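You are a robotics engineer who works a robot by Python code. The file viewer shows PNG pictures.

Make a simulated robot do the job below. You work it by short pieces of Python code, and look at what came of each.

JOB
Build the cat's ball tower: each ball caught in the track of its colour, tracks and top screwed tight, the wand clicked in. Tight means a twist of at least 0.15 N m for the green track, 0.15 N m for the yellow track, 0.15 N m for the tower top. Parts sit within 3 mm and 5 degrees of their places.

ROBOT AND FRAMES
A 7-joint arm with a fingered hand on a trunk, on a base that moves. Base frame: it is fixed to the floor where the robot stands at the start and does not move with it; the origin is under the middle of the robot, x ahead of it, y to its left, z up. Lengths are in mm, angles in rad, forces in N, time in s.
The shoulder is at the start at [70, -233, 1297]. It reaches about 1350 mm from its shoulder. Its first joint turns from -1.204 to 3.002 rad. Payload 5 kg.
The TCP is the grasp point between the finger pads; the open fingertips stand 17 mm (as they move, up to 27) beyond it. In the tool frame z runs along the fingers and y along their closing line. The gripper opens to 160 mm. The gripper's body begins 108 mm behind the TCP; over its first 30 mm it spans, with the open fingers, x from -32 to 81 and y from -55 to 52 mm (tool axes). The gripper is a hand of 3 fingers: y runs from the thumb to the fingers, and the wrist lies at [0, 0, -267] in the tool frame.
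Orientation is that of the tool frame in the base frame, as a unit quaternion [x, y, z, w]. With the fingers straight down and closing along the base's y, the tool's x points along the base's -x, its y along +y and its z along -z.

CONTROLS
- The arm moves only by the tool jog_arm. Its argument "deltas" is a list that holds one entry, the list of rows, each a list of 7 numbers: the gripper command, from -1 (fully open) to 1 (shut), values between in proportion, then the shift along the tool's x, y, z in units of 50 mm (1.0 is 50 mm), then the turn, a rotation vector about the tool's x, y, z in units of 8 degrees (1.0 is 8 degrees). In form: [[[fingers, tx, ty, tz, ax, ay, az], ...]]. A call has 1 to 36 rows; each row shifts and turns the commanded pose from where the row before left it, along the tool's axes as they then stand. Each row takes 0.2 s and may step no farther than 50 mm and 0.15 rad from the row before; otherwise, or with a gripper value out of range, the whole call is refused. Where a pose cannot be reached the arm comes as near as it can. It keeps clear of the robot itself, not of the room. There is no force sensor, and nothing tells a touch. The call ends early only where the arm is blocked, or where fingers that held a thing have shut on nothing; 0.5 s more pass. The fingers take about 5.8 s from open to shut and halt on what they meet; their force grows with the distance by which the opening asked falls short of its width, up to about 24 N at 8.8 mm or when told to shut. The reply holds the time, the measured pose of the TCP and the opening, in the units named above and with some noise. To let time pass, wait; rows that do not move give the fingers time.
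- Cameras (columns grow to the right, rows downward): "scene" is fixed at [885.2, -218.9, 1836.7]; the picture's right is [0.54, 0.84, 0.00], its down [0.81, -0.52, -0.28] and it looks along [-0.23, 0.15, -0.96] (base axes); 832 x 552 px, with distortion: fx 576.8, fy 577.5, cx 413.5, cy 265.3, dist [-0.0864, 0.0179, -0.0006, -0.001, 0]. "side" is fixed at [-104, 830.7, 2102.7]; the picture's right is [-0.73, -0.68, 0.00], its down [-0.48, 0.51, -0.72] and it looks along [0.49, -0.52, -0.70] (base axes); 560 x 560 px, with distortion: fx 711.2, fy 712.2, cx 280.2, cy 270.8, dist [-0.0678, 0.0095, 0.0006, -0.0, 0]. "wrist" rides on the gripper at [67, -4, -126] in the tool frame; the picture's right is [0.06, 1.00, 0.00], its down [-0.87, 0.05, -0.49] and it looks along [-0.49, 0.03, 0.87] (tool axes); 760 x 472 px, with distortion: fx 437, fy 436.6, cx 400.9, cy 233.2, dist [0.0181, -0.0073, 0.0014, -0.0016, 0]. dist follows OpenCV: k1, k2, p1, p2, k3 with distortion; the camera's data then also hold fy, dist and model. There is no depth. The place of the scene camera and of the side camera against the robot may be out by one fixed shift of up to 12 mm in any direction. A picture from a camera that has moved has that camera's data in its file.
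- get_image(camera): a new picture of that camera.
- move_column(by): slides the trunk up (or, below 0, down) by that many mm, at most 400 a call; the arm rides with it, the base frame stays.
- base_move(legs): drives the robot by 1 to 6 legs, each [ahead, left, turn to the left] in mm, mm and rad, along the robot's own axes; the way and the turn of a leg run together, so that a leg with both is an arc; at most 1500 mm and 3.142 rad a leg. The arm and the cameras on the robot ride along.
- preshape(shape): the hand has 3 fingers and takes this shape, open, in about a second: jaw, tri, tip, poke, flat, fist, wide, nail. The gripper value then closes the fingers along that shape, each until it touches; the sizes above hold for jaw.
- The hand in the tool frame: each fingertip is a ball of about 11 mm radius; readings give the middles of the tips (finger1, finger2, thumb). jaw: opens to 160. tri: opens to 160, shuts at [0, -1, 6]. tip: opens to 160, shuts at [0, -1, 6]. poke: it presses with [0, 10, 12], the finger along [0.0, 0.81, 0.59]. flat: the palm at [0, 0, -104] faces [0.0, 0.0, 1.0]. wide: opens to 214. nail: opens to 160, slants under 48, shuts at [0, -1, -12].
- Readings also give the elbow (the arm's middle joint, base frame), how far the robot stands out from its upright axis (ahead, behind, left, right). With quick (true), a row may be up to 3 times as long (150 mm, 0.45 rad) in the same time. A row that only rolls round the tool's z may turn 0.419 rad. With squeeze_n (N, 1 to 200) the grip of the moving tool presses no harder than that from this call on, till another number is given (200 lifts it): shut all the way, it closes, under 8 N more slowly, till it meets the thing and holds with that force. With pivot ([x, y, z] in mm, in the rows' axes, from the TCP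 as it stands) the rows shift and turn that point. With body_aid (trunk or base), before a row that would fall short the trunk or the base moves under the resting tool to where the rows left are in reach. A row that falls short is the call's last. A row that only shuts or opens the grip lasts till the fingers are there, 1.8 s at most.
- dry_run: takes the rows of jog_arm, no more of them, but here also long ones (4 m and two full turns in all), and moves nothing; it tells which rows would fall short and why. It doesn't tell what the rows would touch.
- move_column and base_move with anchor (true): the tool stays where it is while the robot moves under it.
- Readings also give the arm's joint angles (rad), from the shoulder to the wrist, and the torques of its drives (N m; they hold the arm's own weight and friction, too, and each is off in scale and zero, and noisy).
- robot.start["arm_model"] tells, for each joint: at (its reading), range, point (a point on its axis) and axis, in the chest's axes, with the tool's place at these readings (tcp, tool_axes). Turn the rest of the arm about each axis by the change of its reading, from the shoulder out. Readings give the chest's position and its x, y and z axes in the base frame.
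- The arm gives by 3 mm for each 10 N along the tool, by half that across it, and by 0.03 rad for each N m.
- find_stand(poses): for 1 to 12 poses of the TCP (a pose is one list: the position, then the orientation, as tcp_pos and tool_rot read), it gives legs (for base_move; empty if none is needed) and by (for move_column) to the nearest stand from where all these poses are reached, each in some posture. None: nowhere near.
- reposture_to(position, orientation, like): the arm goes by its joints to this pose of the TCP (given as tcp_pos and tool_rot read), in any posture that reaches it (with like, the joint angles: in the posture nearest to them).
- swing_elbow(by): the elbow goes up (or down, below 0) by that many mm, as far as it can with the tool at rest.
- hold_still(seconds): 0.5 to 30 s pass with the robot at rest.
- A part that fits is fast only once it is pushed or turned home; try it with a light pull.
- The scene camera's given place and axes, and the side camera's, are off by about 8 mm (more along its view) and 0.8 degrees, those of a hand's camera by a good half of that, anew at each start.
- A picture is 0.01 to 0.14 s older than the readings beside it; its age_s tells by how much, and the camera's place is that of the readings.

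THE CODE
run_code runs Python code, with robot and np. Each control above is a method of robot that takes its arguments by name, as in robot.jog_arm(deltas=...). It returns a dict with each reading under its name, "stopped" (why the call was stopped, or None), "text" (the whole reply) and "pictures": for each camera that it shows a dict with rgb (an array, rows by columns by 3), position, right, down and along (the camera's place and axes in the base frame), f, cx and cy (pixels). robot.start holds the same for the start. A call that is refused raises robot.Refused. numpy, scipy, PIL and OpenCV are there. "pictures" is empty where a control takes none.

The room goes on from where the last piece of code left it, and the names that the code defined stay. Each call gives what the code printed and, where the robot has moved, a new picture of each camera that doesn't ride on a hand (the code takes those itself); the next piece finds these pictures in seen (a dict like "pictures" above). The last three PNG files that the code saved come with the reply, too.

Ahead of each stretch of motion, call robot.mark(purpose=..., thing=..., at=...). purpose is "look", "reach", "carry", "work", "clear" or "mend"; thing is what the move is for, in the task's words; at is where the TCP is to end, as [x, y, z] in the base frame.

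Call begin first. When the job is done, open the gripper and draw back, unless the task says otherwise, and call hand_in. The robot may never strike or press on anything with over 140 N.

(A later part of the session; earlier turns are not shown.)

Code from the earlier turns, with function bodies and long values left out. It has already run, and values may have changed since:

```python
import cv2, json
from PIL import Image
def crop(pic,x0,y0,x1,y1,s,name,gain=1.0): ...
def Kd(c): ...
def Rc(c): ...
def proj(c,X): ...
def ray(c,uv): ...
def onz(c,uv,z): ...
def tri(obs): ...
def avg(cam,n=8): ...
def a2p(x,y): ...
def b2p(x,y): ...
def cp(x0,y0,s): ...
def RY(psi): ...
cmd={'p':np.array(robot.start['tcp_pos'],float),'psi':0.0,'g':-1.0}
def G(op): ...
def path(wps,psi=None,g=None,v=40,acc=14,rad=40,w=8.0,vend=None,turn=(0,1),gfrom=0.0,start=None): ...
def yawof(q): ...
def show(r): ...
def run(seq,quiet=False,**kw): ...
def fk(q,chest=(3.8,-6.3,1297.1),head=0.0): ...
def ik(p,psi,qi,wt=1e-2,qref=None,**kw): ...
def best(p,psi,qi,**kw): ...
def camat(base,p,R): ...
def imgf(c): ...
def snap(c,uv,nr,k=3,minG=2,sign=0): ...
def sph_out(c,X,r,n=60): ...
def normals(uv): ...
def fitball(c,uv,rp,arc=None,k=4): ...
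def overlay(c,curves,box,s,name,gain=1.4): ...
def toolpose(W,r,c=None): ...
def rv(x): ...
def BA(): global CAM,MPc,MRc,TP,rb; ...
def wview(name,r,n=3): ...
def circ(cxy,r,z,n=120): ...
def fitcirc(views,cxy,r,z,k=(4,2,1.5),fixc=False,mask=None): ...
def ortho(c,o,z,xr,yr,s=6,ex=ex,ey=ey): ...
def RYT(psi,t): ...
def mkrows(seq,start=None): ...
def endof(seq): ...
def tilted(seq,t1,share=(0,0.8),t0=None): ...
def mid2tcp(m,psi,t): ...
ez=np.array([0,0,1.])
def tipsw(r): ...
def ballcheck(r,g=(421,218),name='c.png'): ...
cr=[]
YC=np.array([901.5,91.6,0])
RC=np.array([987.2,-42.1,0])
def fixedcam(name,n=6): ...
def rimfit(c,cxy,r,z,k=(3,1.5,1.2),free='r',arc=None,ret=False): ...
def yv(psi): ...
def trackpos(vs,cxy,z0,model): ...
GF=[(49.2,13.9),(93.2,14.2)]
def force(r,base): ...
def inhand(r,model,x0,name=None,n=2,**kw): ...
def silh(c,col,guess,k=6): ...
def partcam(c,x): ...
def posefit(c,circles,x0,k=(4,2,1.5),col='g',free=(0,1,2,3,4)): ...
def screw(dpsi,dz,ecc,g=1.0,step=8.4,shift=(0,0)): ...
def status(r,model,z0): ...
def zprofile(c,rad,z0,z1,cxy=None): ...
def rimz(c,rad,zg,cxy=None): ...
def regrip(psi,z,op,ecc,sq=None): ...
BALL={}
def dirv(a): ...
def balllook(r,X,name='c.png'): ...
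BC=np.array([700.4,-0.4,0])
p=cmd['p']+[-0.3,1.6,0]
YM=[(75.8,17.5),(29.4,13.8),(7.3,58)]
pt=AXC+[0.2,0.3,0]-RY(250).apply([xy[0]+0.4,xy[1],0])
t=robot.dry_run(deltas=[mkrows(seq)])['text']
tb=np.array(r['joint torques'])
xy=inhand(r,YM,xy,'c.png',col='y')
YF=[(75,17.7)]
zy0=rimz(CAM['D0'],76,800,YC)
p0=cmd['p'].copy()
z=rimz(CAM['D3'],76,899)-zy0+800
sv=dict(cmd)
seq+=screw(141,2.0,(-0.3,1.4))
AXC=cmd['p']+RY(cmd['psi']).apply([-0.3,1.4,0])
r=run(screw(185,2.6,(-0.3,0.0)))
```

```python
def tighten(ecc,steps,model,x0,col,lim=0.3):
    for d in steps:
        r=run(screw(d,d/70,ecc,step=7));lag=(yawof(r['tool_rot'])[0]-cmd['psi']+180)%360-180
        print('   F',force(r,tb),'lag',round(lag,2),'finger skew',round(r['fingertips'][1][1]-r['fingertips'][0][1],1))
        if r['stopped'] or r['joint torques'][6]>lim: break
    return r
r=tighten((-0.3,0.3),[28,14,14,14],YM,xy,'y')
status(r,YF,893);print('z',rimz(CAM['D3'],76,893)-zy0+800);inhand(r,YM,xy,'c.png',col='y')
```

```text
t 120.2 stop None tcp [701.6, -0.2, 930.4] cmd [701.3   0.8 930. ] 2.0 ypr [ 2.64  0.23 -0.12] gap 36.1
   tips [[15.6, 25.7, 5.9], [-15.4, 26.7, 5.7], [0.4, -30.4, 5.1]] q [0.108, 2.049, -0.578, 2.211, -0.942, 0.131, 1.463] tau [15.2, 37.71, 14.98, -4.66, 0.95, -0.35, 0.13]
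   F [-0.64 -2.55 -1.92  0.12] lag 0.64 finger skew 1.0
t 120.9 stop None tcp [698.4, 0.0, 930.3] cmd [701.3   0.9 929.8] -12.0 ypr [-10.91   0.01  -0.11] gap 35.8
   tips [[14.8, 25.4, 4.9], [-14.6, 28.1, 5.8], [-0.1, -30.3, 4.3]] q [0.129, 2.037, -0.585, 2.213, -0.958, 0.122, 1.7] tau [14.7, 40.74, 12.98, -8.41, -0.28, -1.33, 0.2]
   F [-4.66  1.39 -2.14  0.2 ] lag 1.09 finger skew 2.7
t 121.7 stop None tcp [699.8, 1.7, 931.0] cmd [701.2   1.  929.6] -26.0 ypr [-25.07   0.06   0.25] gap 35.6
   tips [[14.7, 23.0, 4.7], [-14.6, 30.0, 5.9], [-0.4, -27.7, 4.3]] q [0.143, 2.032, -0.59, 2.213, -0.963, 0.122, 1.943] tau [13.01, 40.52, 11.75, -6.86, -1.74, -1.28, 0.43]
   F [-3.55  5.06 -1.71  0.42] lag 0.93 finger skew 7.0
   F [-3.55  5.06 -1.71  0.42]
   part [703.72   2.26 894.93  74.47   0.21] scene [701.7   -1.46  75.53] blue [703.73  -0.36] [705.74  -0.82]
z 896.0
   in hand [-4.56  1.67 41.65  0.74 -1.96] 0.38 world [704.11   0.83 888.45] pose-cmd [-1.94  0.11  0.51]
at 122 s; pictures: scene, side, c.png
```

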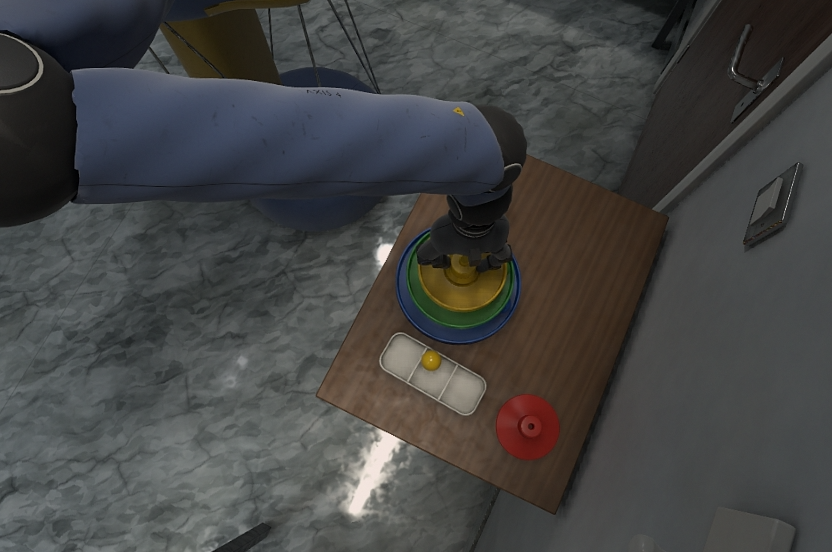

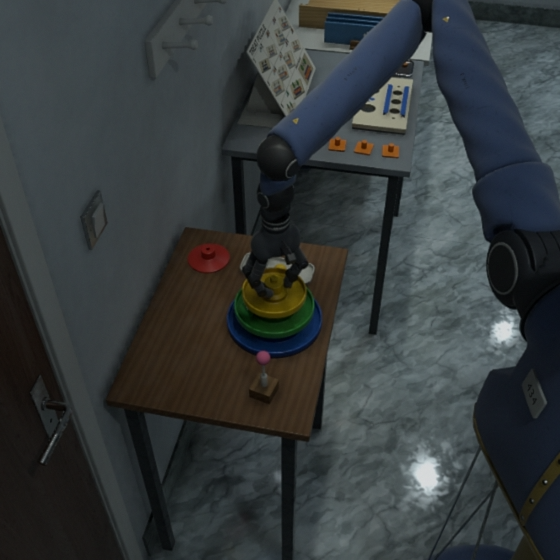

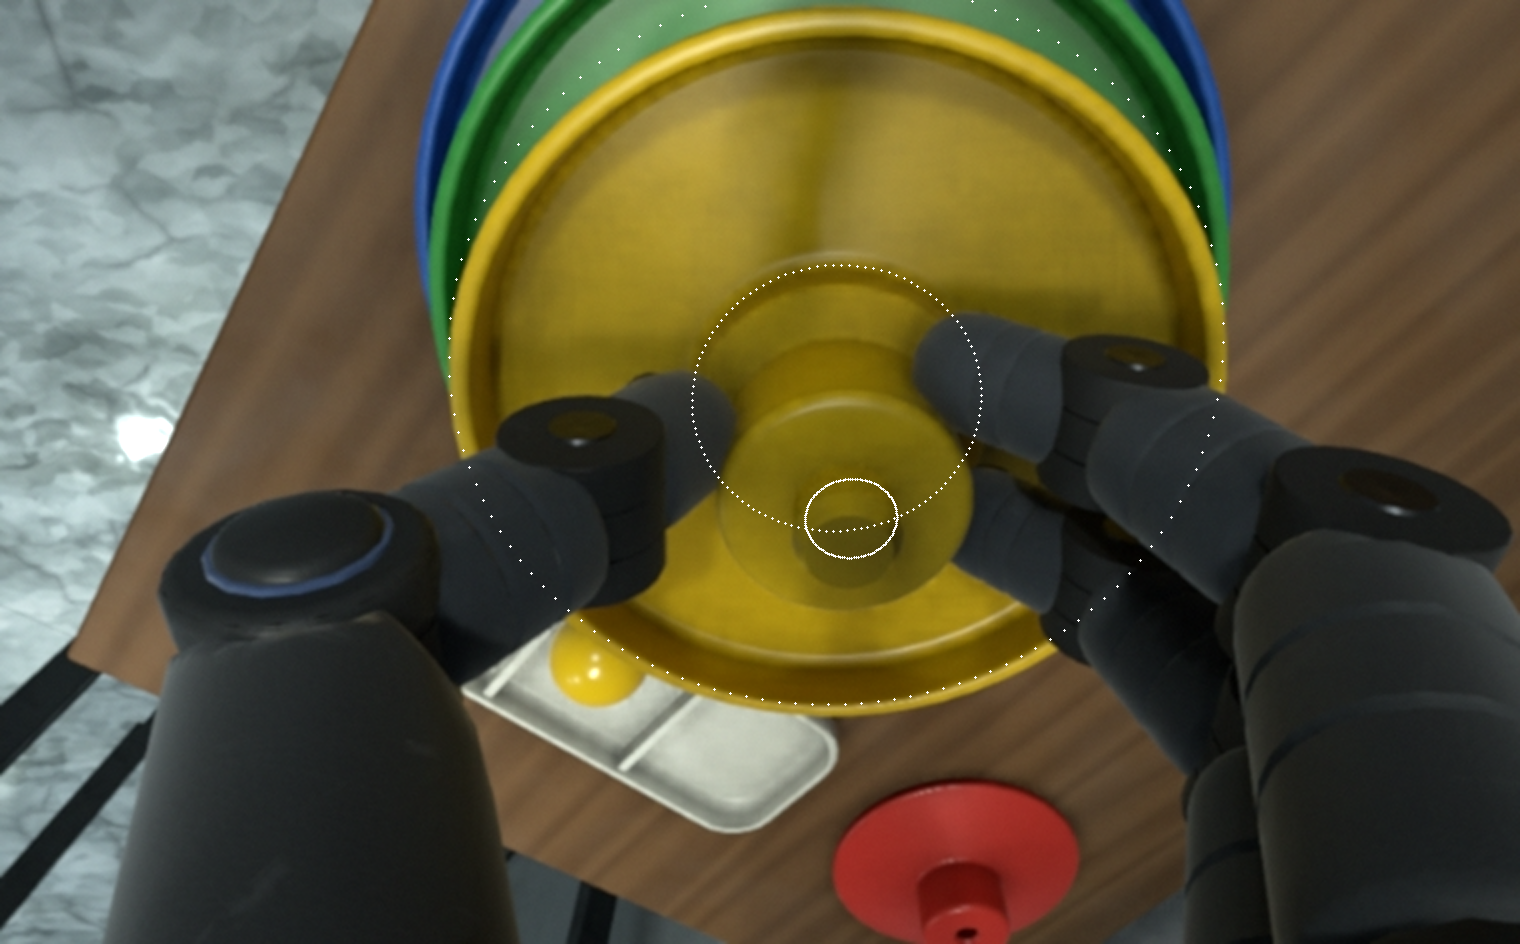

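```python
robot.mark(purpose='clear',thing='yellow track',at=[704,0,985])
p0=cmd['p'].copy()
r=run([(p0+[-1,0,0.6],-25,G(56)),(p0+[-1,0,0.6],-25,G(56)),(p0+[1.5,-0.5,1.5],-25,G(56))])
cS=fixedcam('S4',4);cD=fixedcam('D4',4)
b=np.array([706,-1,0.])
print(rimfit(cS,b,113.3,814.3,k=(1.5,1.2,1.2),free='n'),rimfit(cD,b,113.3,814.3,k=(1.5,1.2,1.2),free='n'));print(trackpos(['S4','D4'],b,893,YF),trackpos(['S4','D4'],b,846,GF[1:]))
uv,al,e=fitball(cS,(431,360),10,k=2);BALL['y']=onz(cS,uv,822.3)[0];print(BALL['y'],e)
im=ortho(cS,BALL['y'],814.5,(-85,115),(-70,50),5,ex=dirv(27),ey=dirv(117))
im=np.clip(im*1.2,0,255).astype(np.uint8).copy()
for x in range(-80,115,20): cv2.line(im,(0,(x+85)*5),(720,(x+85)*5),(255,0,0),1)
for y in range(-60,50,20): cv2.line(im,((y+70)*5,0),((y+70)*5,1110),(255,0,0),1)
Image.fromarray(im).save('a.png')
overlay(cD,[],(215,220,340,365),8,'b.png',1.8)
```

```text
t 123.0 stop None tcp [702.1, -1.4, 932.7] cmd [702.7   0.5 931.1] -25 ypr [-24.82  -0.14   0.09] gap 57.7
   tips [[15.1, 40.5, 6.3], [-14.9, 38.6, 6.1], [0.4, -39.6, 3.4]] q [0.145, 2.035, -0.59, 2.211, -0.965, 0.124, 1.937] tau [13.35, 39.14, 14.48, -2.87, -0.03, 0.07, -0.04]
(array([706.57,  -0.91, 814.3 ]), 0.21, 93) (array([706.7 ,  -0.39, 814.3 ]), 0.3, 97)
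[[705.61   0.24 891.95  74.49   0.17]] [[706.08  -1.03 846.02  92.72   0.28]]
[ 800.37 -121.04  822.3 ] 0.3115616018409003
at 123 s; pictures: scene, side, a.png, b.png
```

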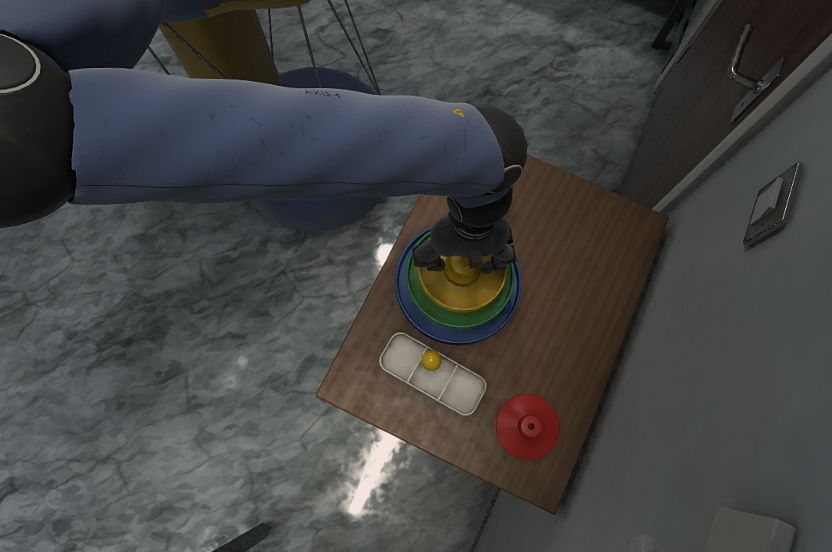

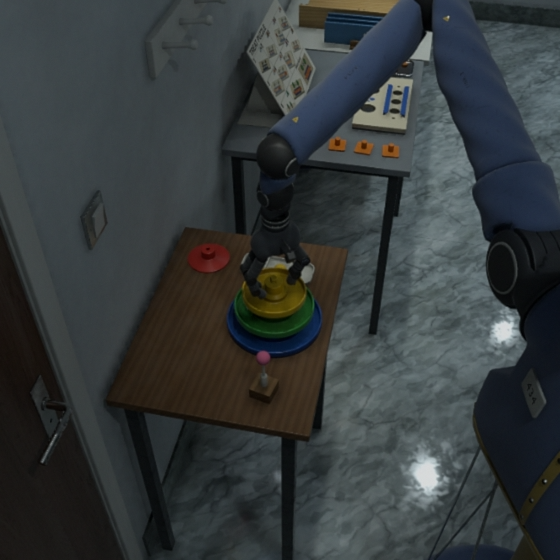

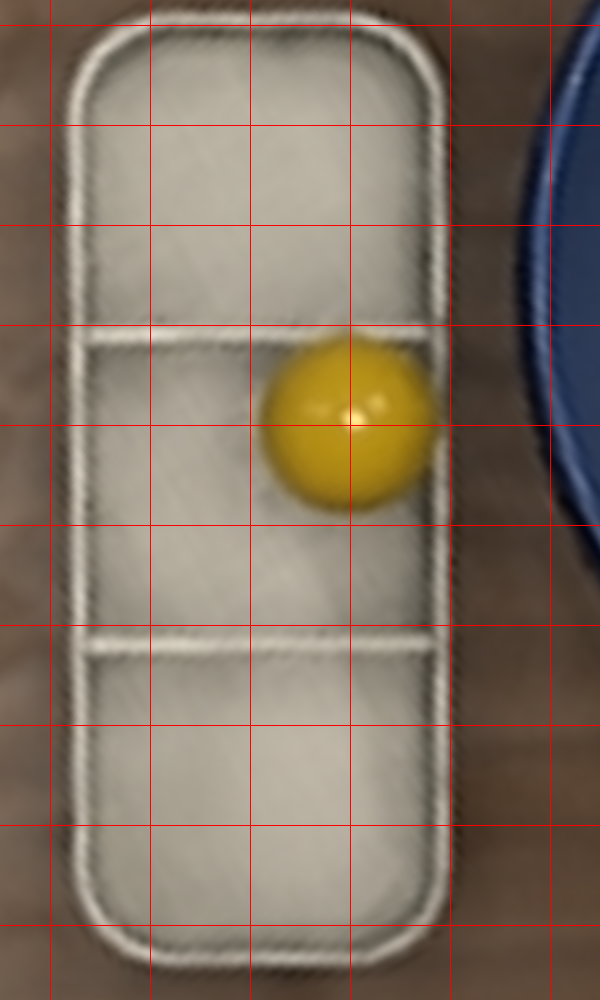

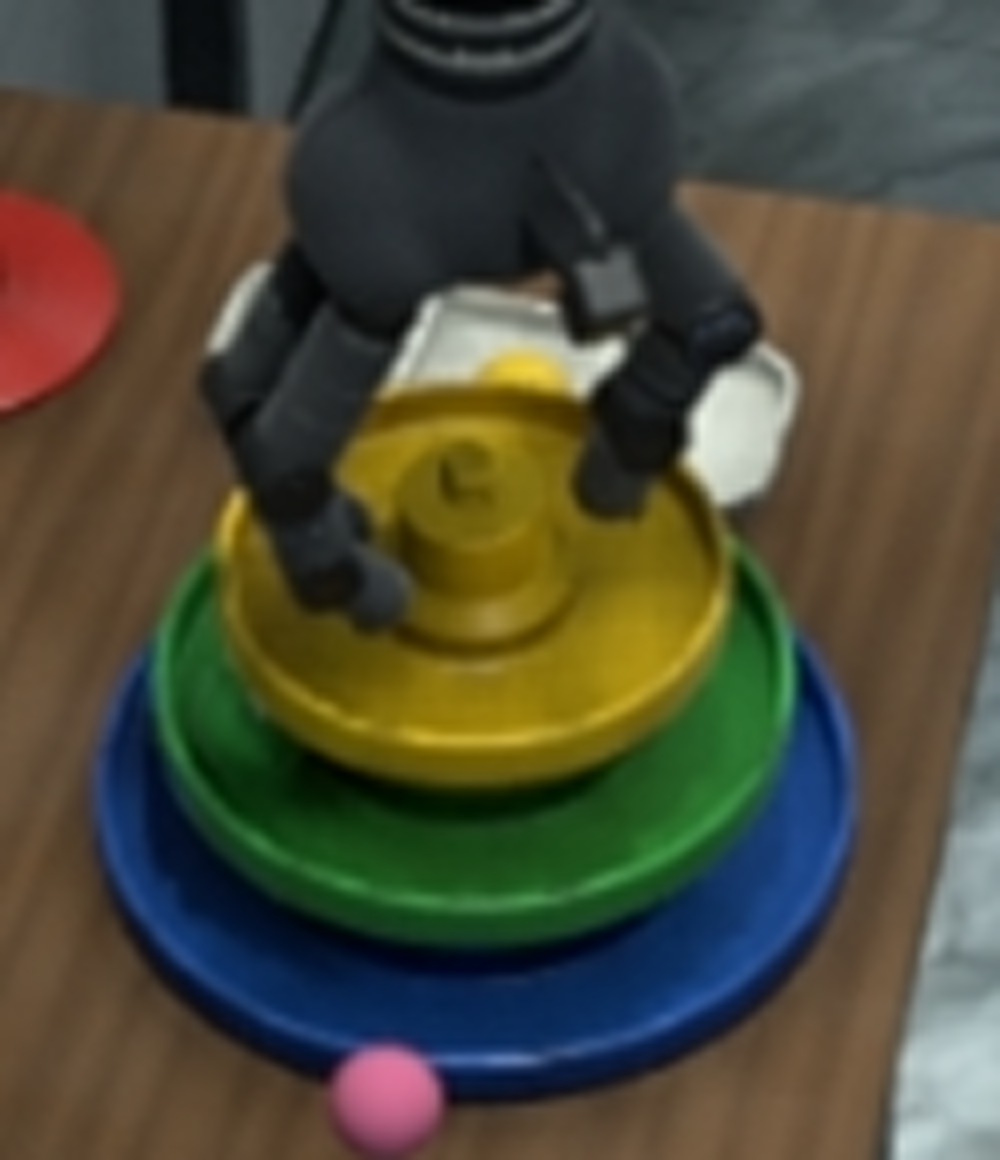

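```python
BC=np.array([706.1,-0.3,0])
pg=BALL['y']+[0.4,1.0,0]-RYT(73,-10).apply([0,1.5,4.6])
robot.mark(purpose='reach',thing='yellow ball',at=pg.round().tolist())
pp=pg-2.0*yv(73);p0=cmd['p'].copy()
seq=tilted(path([[p0[0]+1.5,p0[1],992],[pp[0]+4,pp[1]-5,975],pp+22*ez],psi=73,g=G(40),v=26,acc=8,rad=32,w=7.7,turn=(0.1,0.8),gfrom=0.22,vend=4),-10,(0.2,0.7))
print(len(seq));t=robot.dry_run(deltas=[mkrows(seq)])['text'];assert t.startswith('every')
r=run(seq)
X,p=balllook(r,BALL['y'])
```

```text
22
t 127.8 stop None tcp [806.4, -121.9, 849.0] cmd [ 804.9 -121.3  848.6] 73.0 ypr [73.05  9.34  2.79] gap 41.4
   tips [[15.8, 29.6, 6.8], [-14.9, 30.7, 5.3], [-0.9, -32.7, 4.5]] q [-0.031, 2.046, -0.827, 1.84, -0.658, 0.428, -0.091] tau [14.38, 45.94, 9.98, -5.48, -0.2, 0.52, -0.01]
tmp pose-cmd [1.39 0.02 0.25]
ball by size [ 802.59 -121.36  823.51] on plane [ 802.48 -120.75  822.3 ] 0.24812030280665542
at 128 s; pictures: scene, side, c.png
```

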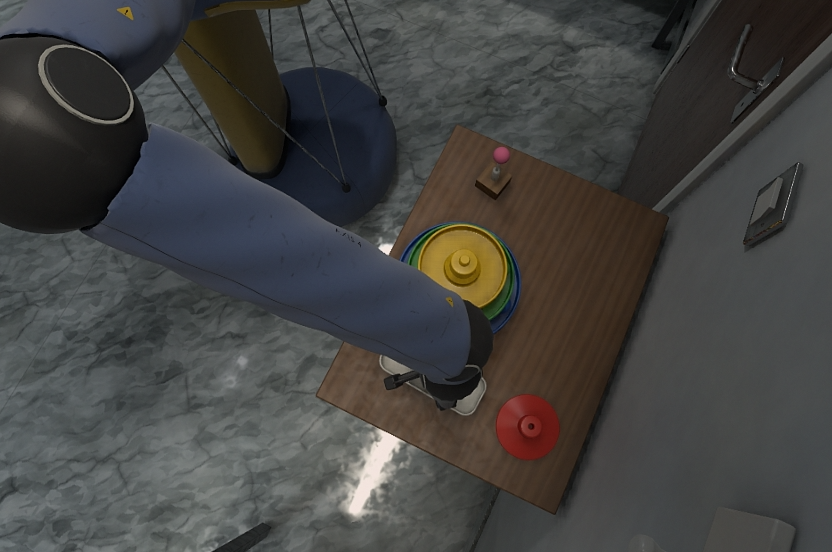

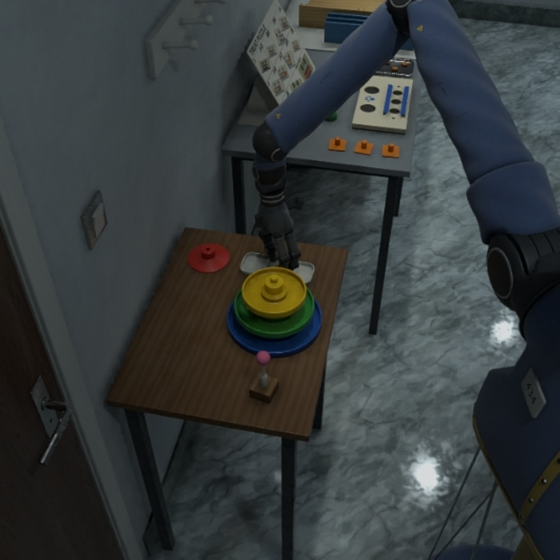

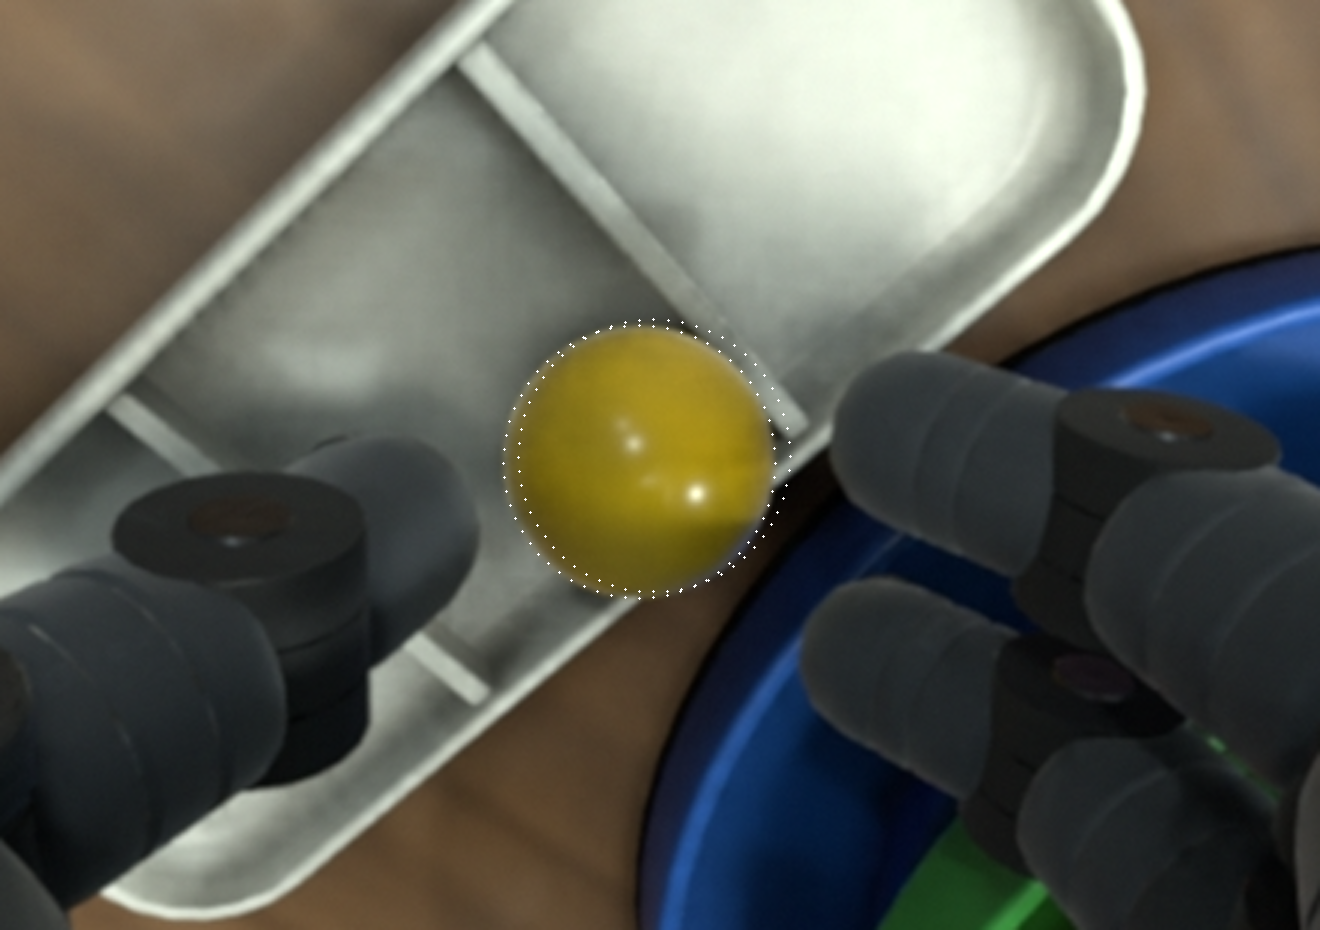

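```python
off=p-cmd['p']
pg=np.array([802.5,-120.9,822.0])-RYT(73,-10).apply([0,1.8,4.6])-off
pp=pg-1.5*yv(73)
seq=tilted(path([pp+14*ez,pp+2.2*ez],v=8,acc=5,vend=3,rad=4),-10)+[(pg+0.9*ez,73,G(34),-10),(pg,73,G(34),-10),(pg,73,G(22),-10)]
r=run(seq,squeeze_n=5);print(tipsw(r));c=ballcheck(r)
```

```text
t 130.1 stop None tcp [804.5, -122.9, 827.1] cmd [ 803.6 -121.7  826. ] 73 ypr [73.05  9.25  2.86] gap 33.2
   tips [[14.8, 25.7, 6.3], [-14.4, 26.1, 6.1], [-0.3, -25.6, 4.4]] q [-0.045, 2.012, -0.826, 1.827, -0.654, 0.403, -0.096] tau [14.77, 45.02, 10.8, -5.67, -0.2, 0.46, 0.06]
[[ 774.96 -129.48  825.2 ]
 [ 783.02 -101.41  825.49]
 [ 828.05 -129.65  818.46]]
tmp pose-cmd [ 1.32 -1.05  0.99]
ball in tool [422.9  222.06] [-0.67  2.52  5.44] at x=0 [0.   2.4  4.17] 0.266882218258964 [ 801.84 -121.09  822.02]
at 130 s; pictures: scene, side, c.png
```

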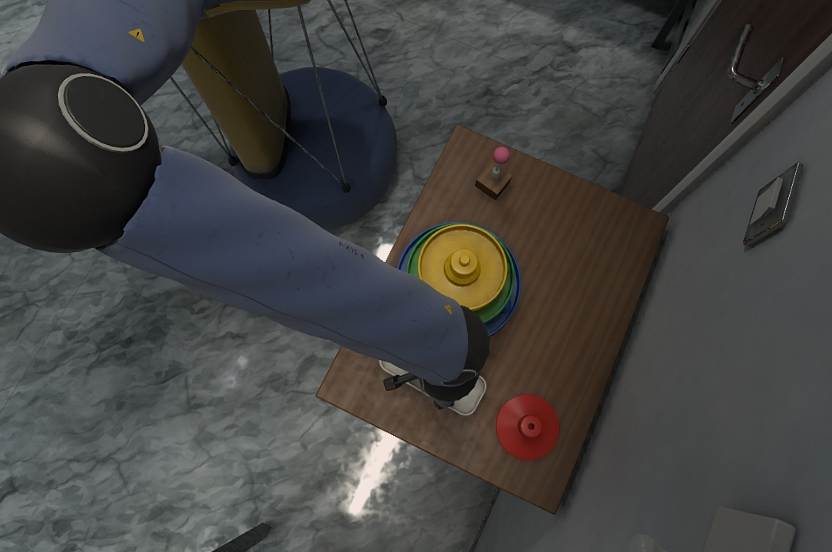

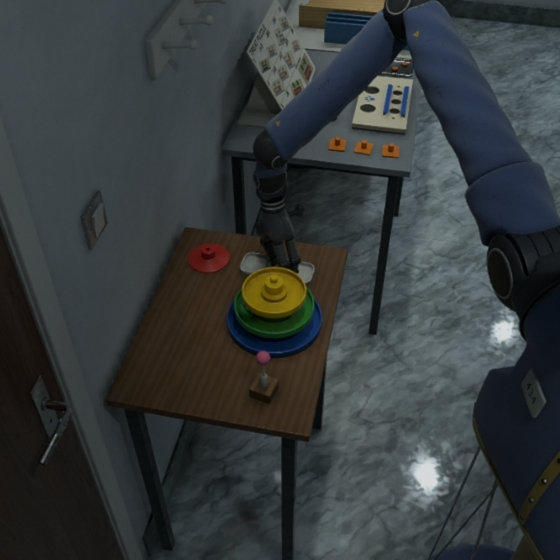

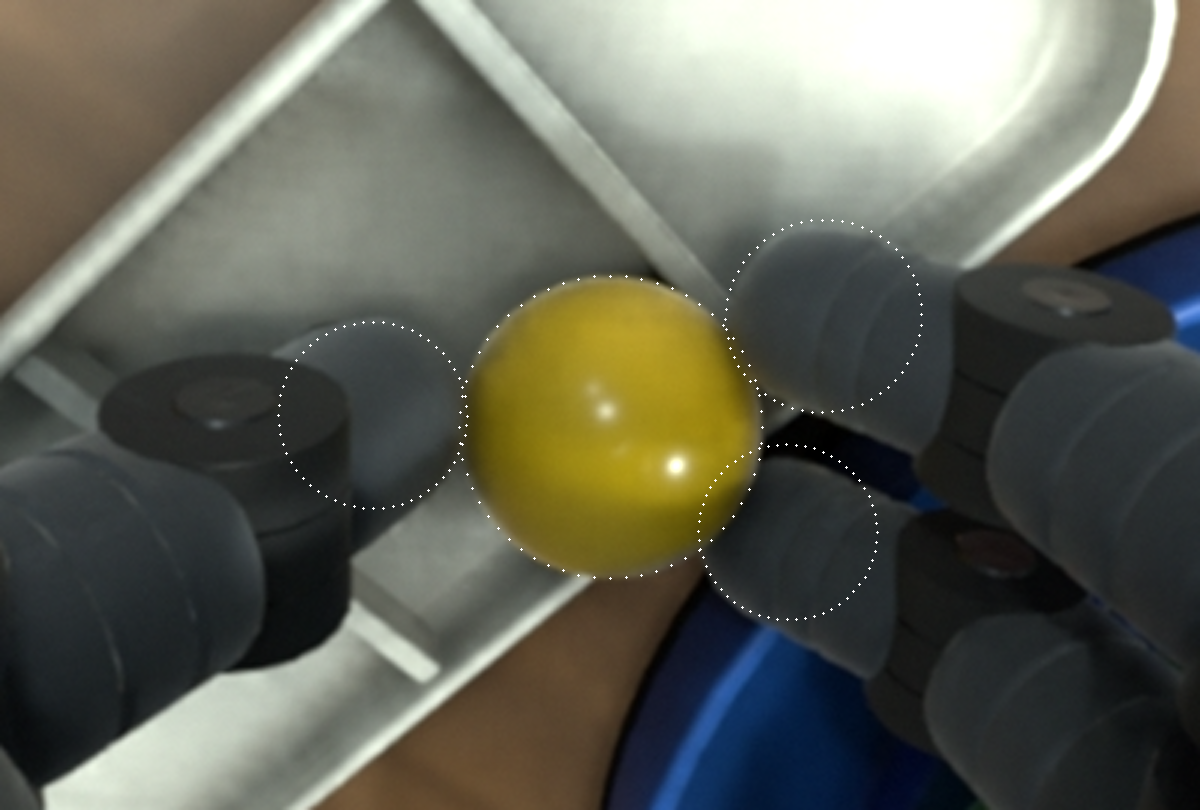

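```python
pt=BC+48.8*dirv(62)+916.8*ez-RYT(65,-12).apply([0,2.3,4.6])+[1.0,0.5,-0.5]
robot.mark(purpose='carry',thing='yellow ball',at=pt.round().tolist())
p0=cmd['p'].copy()
seq=[(p0,73,G(22),-10),(p0+1*ez,73,G(22),-10)]
seq+=tilted(path([[p0[0]+2,p0[1]-3,950],[pt[0]+6,pt[1]+2,985],pt+30*ez,pt],psi=65,v=24,acc=6,rad=30,vend=3,turn=(0.3,0.8),start=endof(seq)),-12,(0.3,0.8))
print(len(seq));t=robot.dry_run(deltas=[mkrows(seq)])['text'];assert t.startswith('every')
r=run(seq);c=ballcheck(r,name='b.png');tw=tipsw(r);print(np.linalg.norm(tw[:,:2]-BC[:2],axis=1),tw[:,2]-892.3)
cy2=[circ(BC,a,892.3+b) for a,b in [(29.4,13.8),(75.8,17.5),(70.6,4),(21.2,44.2),(7.3,58)]]
overlay(c,[proj(c,q) for q in cy2],(0,0,760,472),2,'c.png',1.4)
```

```text
23
t 134.8 stop None tcp [732.8, 43.1, 923.6] cmd [732.9  41.9 920.3] 65.0 ypr [64.87 10.91  5.19] gap 31.1
   tips [[14.7, 25.1, 5.7], [-14.8, 25.2, 5.8], [-0.3, -25.6, 4.4]] q [-0.106, 2.079, -0.475, 2.021, -0.77, 0.417, 0.312] tau [15.78, 38.43, 11.18, -4.96, -0.69, 0.32, 0.13]
tmp pose-cmd [0.34 0.86 3.34]
ball in tool [421.98 221.69] [-0.6   2.19  5.56] at x=0 [0.   2.09 4.41] 0.22925034342274286 [730.51  44.72 918.68]
[40.87 68.28 59.23] [30.95 30.93 21.64]
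at 135 s; pictures: scene, side, b.png, c.png
```

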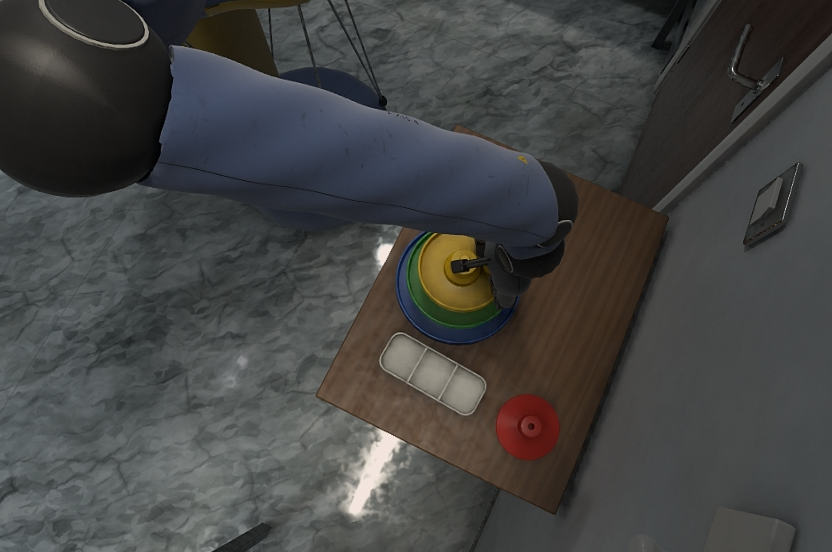

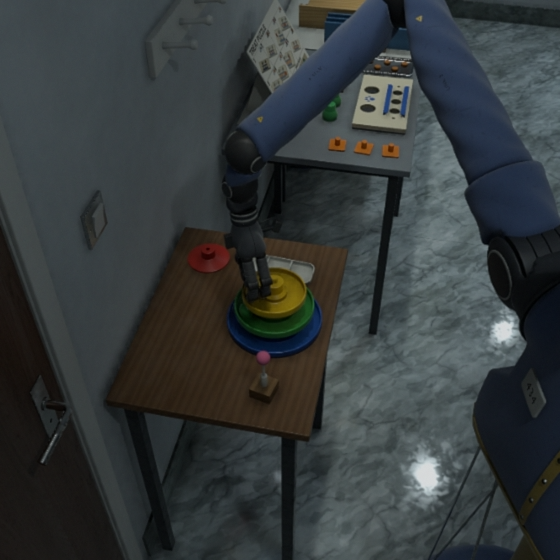

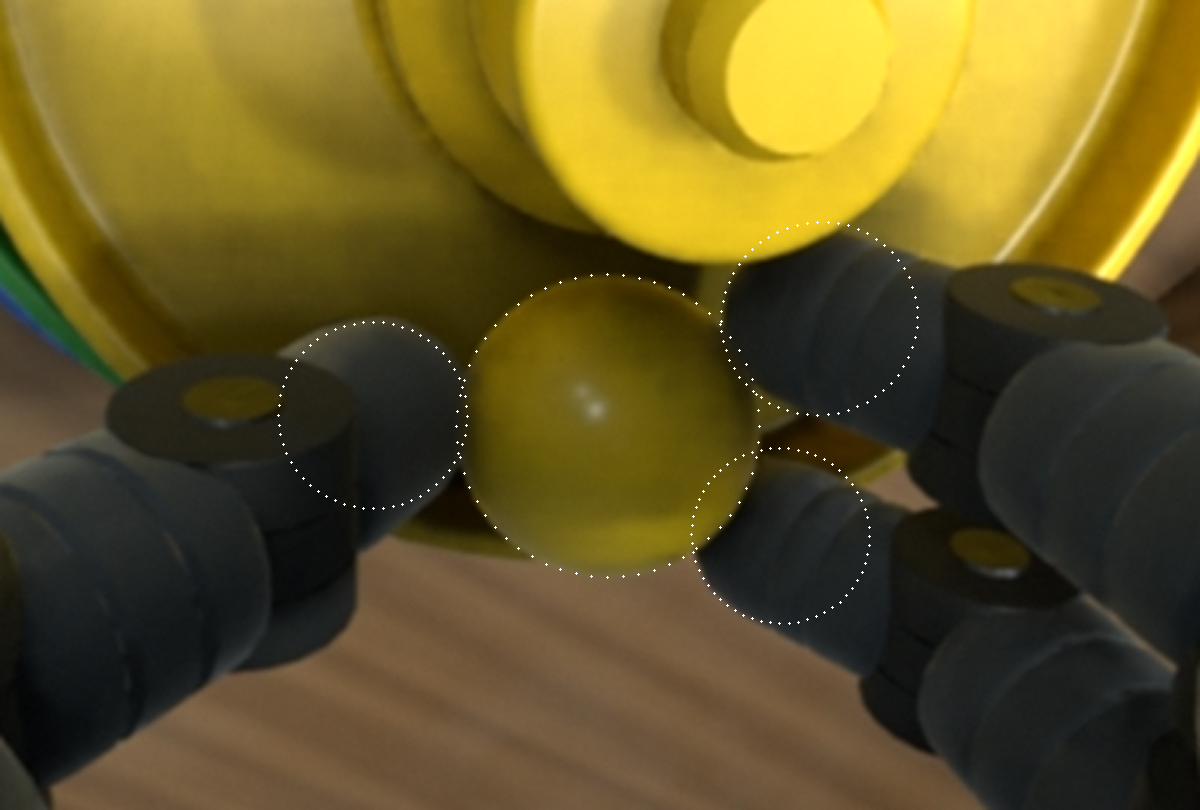

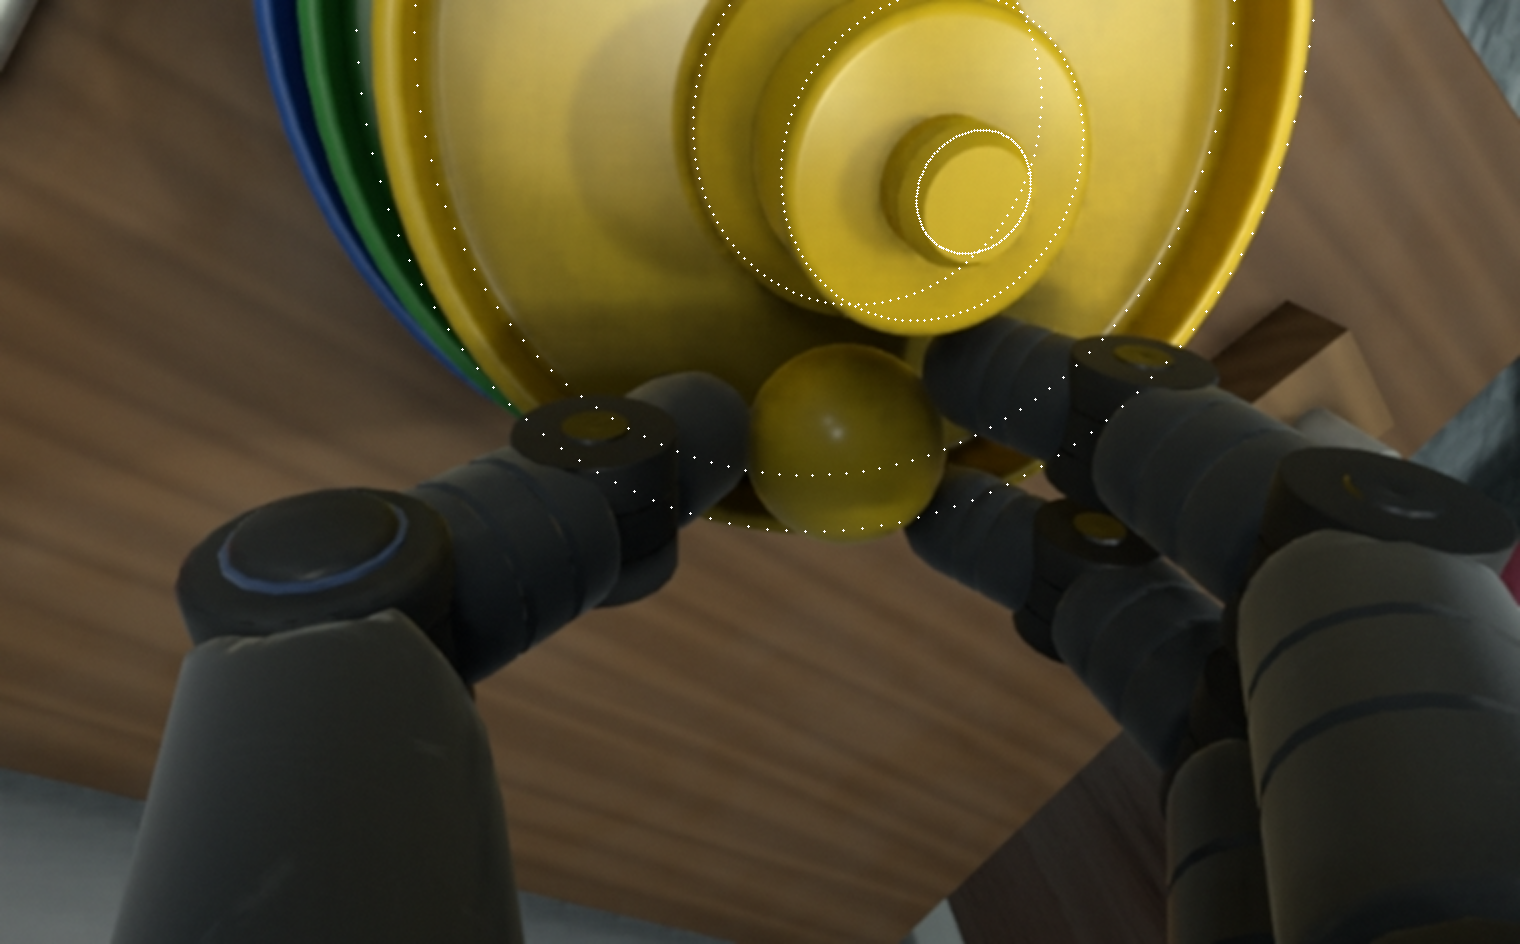

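```python
p0=cmd['p']+[-0.2,-0.3,-2.2]
r=run([(p0,65,G(22),-12),(p0,65,G(22),-12),(p0,65,G(39),-12)])
robot.mark(purpose='reach',thing='tower top',at=[987,-42,831])
pr=RC+[0.6,1.0,0]
seq=tilted(path([[p0[0],p0[1],985],pr+925*ez,pr+870*ez],psi=150,g=G(52),v=30,acc=8,rad=30,w=7.6,turn=(0.15,0.95),gfrom=0.12),0,(0.15,0.7))
print(len(seq));t=robot.dry_run(deltas=[mkrows(seq)])['text'];assert t.startswith('every')
r=run(seq)
c=wview('W13',r)
print(rimfit(c,RC,55.8,804.0),rimfit(c,RC,17.6,833.4),rimfit(c,RC,4.1,834.6))
overlay(c,[proj(c,q) for q in cr],(200,20,640,350),3,'c.png',1.3)
fixedcam('S5');fixedcam('D5');print(trackpos(['S5','D5'],BC,892.3,YF+[(7.2,58),(21.5,44.3),(29.5,13.9)]))
overlay(CAM['D5'],[],(215,250,340,410),8,'b.png',1.8)
```

```text
t 136.5 stop None tcp [733.8, 41.4, 921.6] cmd [732.7  41.6 918.1] 65 ypr [64.68 10.93  5.46] gap 37.5
   tips [[15.4, 28.4, 6.2], [-14.6, 26.2, 3.4], [-0.9, -27.3, 3.0]] q [-0.103, 2.075, -0.48, 2.019, -0.766, 0.415, 0.314] tau [15.6, 38.13, 10.18, -5.44, -0.54, -0.18, -0.08]
19
t 140.8 stop None tcp [987.8, -40.8, 871.5] cmd [987.8 -41.1 870. ] 150.0 ypr [150.09  -0.3   -0.2 ] gap 51.1
   tips [[15.0, 36.8, 5.8], [-15.0, 36.3, 6.3], [-0.3, -38.0, 4.6]] q [-0.602, 2.208, -0.489, 1.522, -0.386, 0.545, -1.248] tau [30.08, 36.8, 6.11, -11.7, -0.04, 0.26, -0.06]
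W13 pose-cmd [-0.08  0.73  1.57]
(array([987.38, -40.03,  55.7 ]), 0.14, 117) (array([987.17, -40.88,  17.93]), 0.24, 101) (array([986.77, -41.16,   4.76]), 0.2, 61)
[[706.31  -0.08 890.7   73.66   0.24]
 [707.46  -0.86 891.44   7.85   0.29]
 [705.55   0.13 893.57  21.63   0.13]
 [706.13  -0.02 893.14  29.58   0.16]]
at 141 s; pictures: scene, side, c.png, b.png
```

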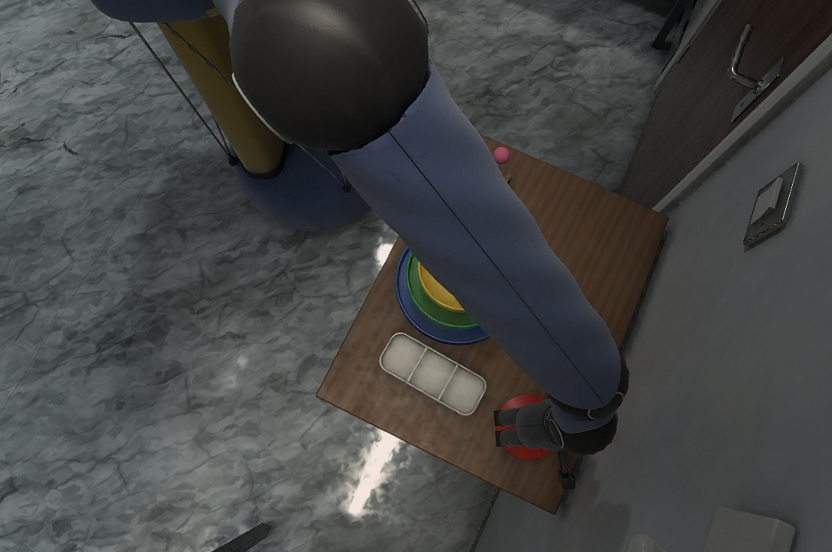

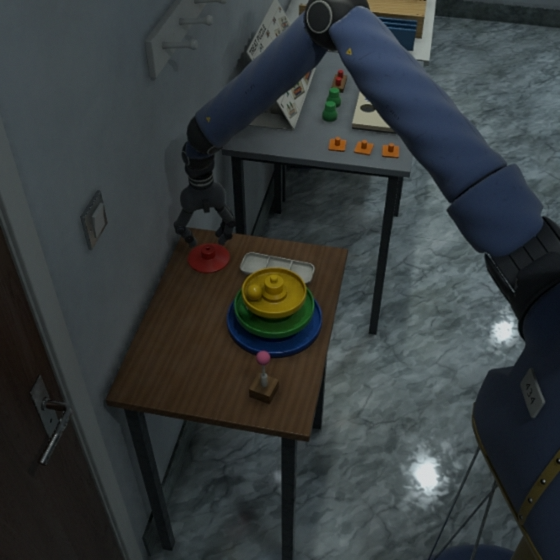

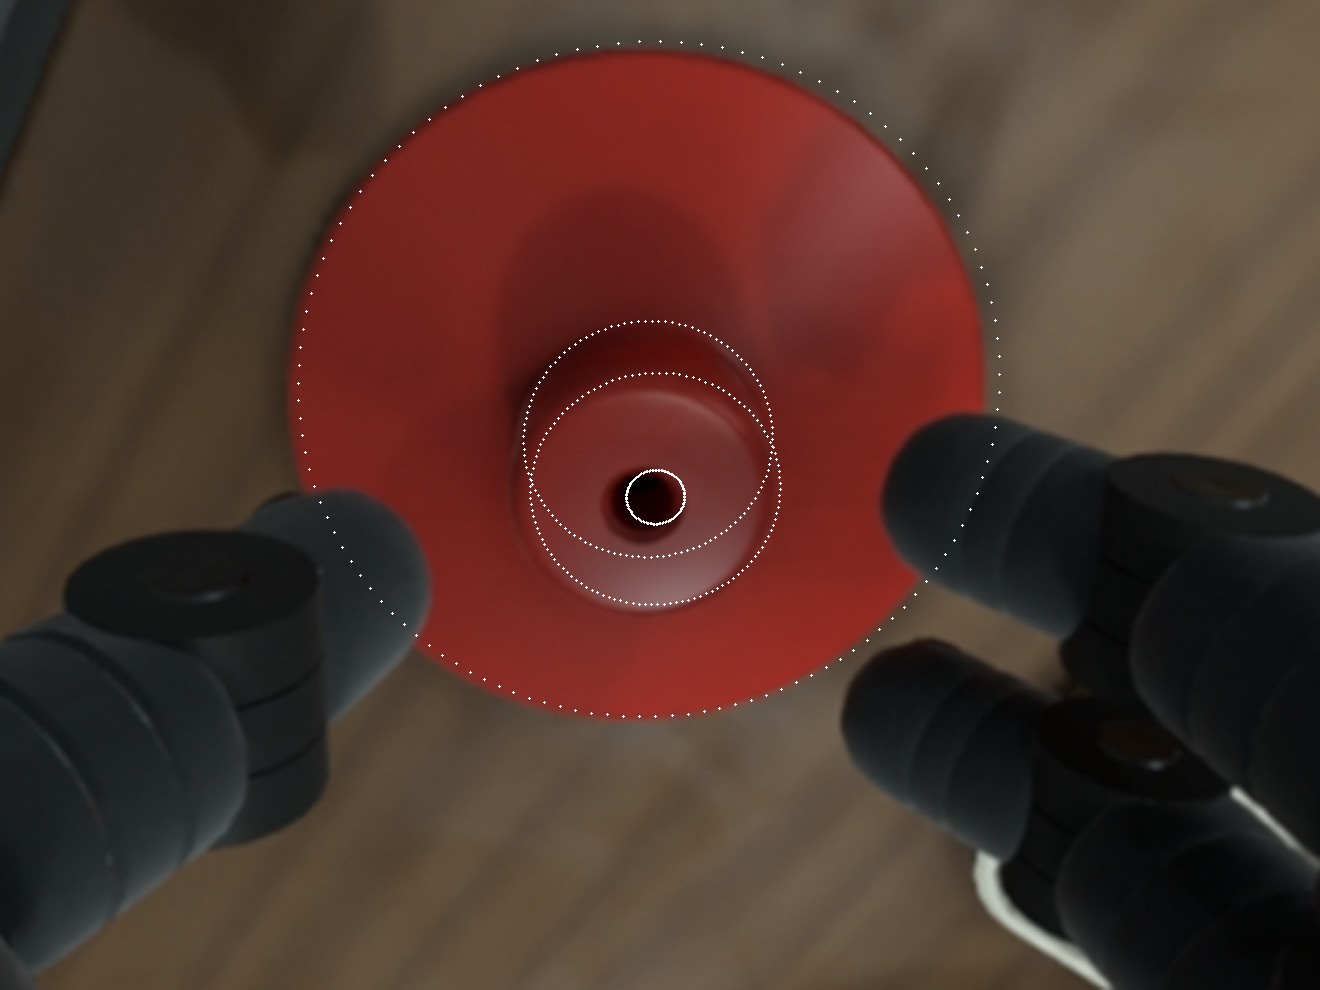

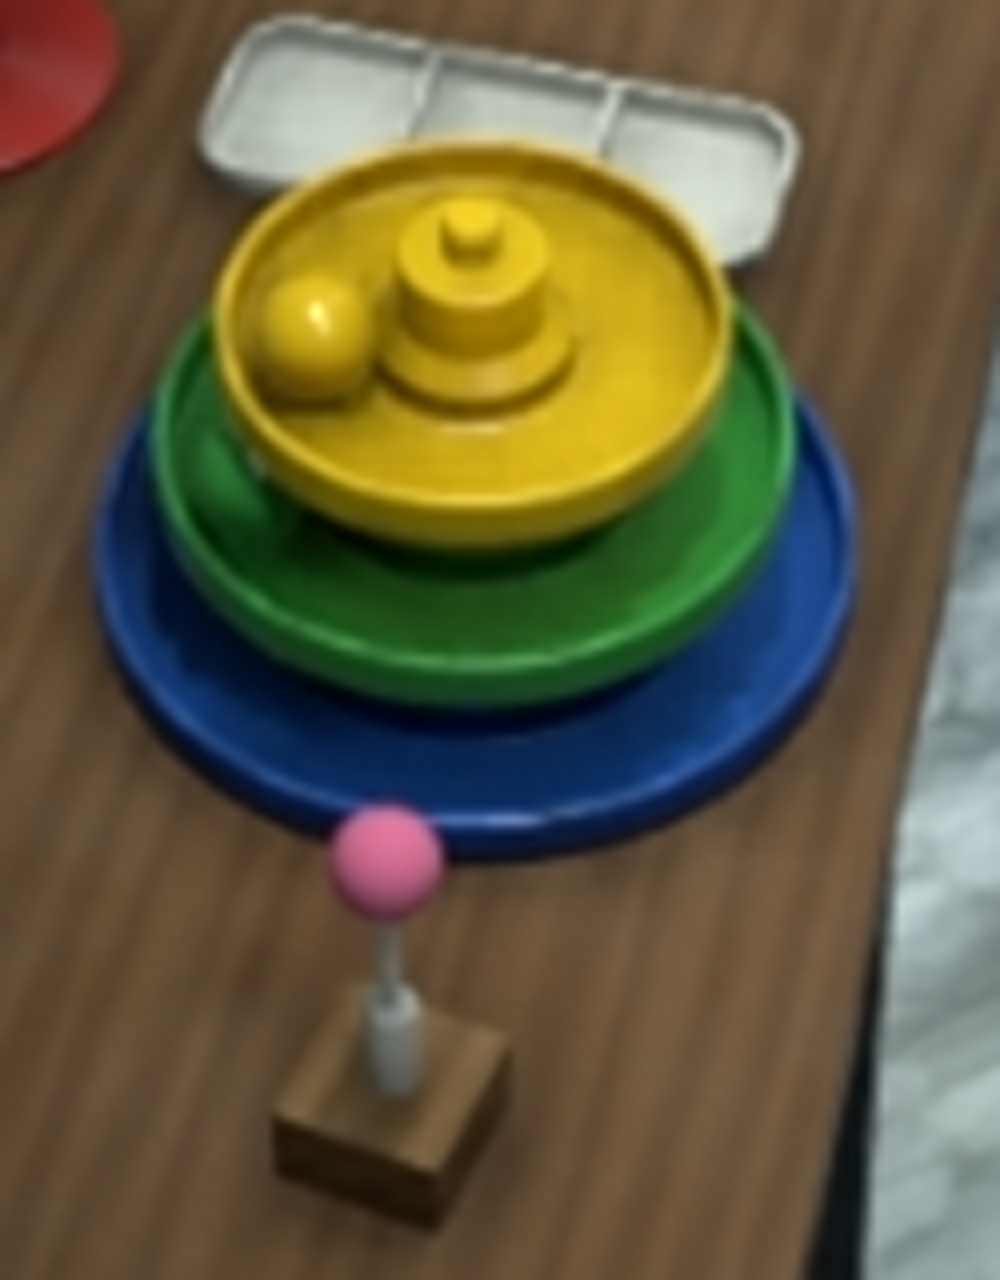

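```python
p=np.array([987.8,-40.6,830.3])
r=run(path([p],g=G(44),v=12,acc=6,vend=3)+[(p,150,1.0)],squeeze_n=15)
RM=[(55.9,3.5),(17.8,33.0),(4.8,34.5)]
xr=inhand(r,RM,[-0.7,1,32,0,0],'b.png',col='r',free=(0,1,2))
assert 25<r['finger_gap']<34 and not r['stopped']
robot.mark(purpose='carry',thing='tower top',at=[706,0,976])
AXC=np.array([707.3,1.0,0])
pt=AXC-RY(250).apply([xr[0]+0.7,xr[1],0])
seq=path([[p[0],p[1],930],[p[0]-120,p[1]+15,1008],pt+1008*ez,pt+988*ez],psi=250,v=26,acc=6,rad=40,w=7.5,turn=(0.3,0.95),vend=3)
print(len(seq));t=robot.dry_run(deltas=[mkrows(seq)])['text'];assert t.startswith('every'),t
r=run(seq);tb=np.array(r['joint torques']);print(r["joints allow a turn about the tool's z of"])
xr=inhand(r,RM,xr,None,col='r')
fixedcam('S3');fixedcam('D3');RF=[(55.7,4.4)];print(trackpos(['S0','D0'],RC,800,RF));print(trackpos(['S3','D3'],BC,957,RF),trackpos(['S3','D3'],BC,893,YF))
c=CAM['Wlast'];print(rimfit(c,BC,75.8,909.8,k=(4,2,1.5)))
cc=partcam(c,xr)
overlay(c,[proj(c,q) for q in cy2[1:3]]+[proj(cc,circ((0,0),a,b)) for a,b in RM],(180,0,660,360),3,'c.png',1.4)
```

```text
t 143.8 stop None tcp [987.0, -41.6, 830.9] cmd [987.8 -40.6 830.3] 150 ypr [150.09  -0.3   -0.2 ] gap 29.8
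   tips [[15.3, 25.7, 6.2], [-15.2, 25.7, 6.0], [-0.6, -25.6, 4.6]] q [-0.679, 2.171, -0.44, 1.497, -0.372, 0.511, -1.246] tau [31.18, 35.97, 5.78, -10.26, -0.22, 0.29, -0.05]
   in hand [-1.01  1.99 30.89  0.    0.  ] 0.31 world [985.9  -42.17 799.99] pose-cmd [-0.21 -0.28  0.59]
26
t 149.3 stop None tcp [704.0, 0.6, 988.6] cmd [705.5   2.  988. ] 250.0 ypr [-109.79   -0.07   -0.09] gap 29.8
   tips [[15.3, 25.7, 6.2], [-15.2, 25.7, 6.0], [-0.6, -25.6, 4.6]] q [-0.066, 2.358, -0.604, 2.232, -0.604, 0.276, -2.794] tau [17.23, 35.52, 9.16, -7.67, -0.18, 0.06, 0.01]
[5.76, -0.175]
   in hand [-1.17  1.94 31.23  0.14 -0.29] 0.23 world [705.56  -1.23 957.36] pose-cmd [-1.43 -1.42  0.59]
[[987.56 -42.12 800.16  55.33   0.16]]
[[706.01  -2.36 957.55  55.7    0.21]] [[705.42   0.28 892.75  74.76   0.1 ]]
(array([705.19,   0.45,  75.23]), 0.3, 71)
at 149 s; pictures: scene, side, b.png, c.png
```

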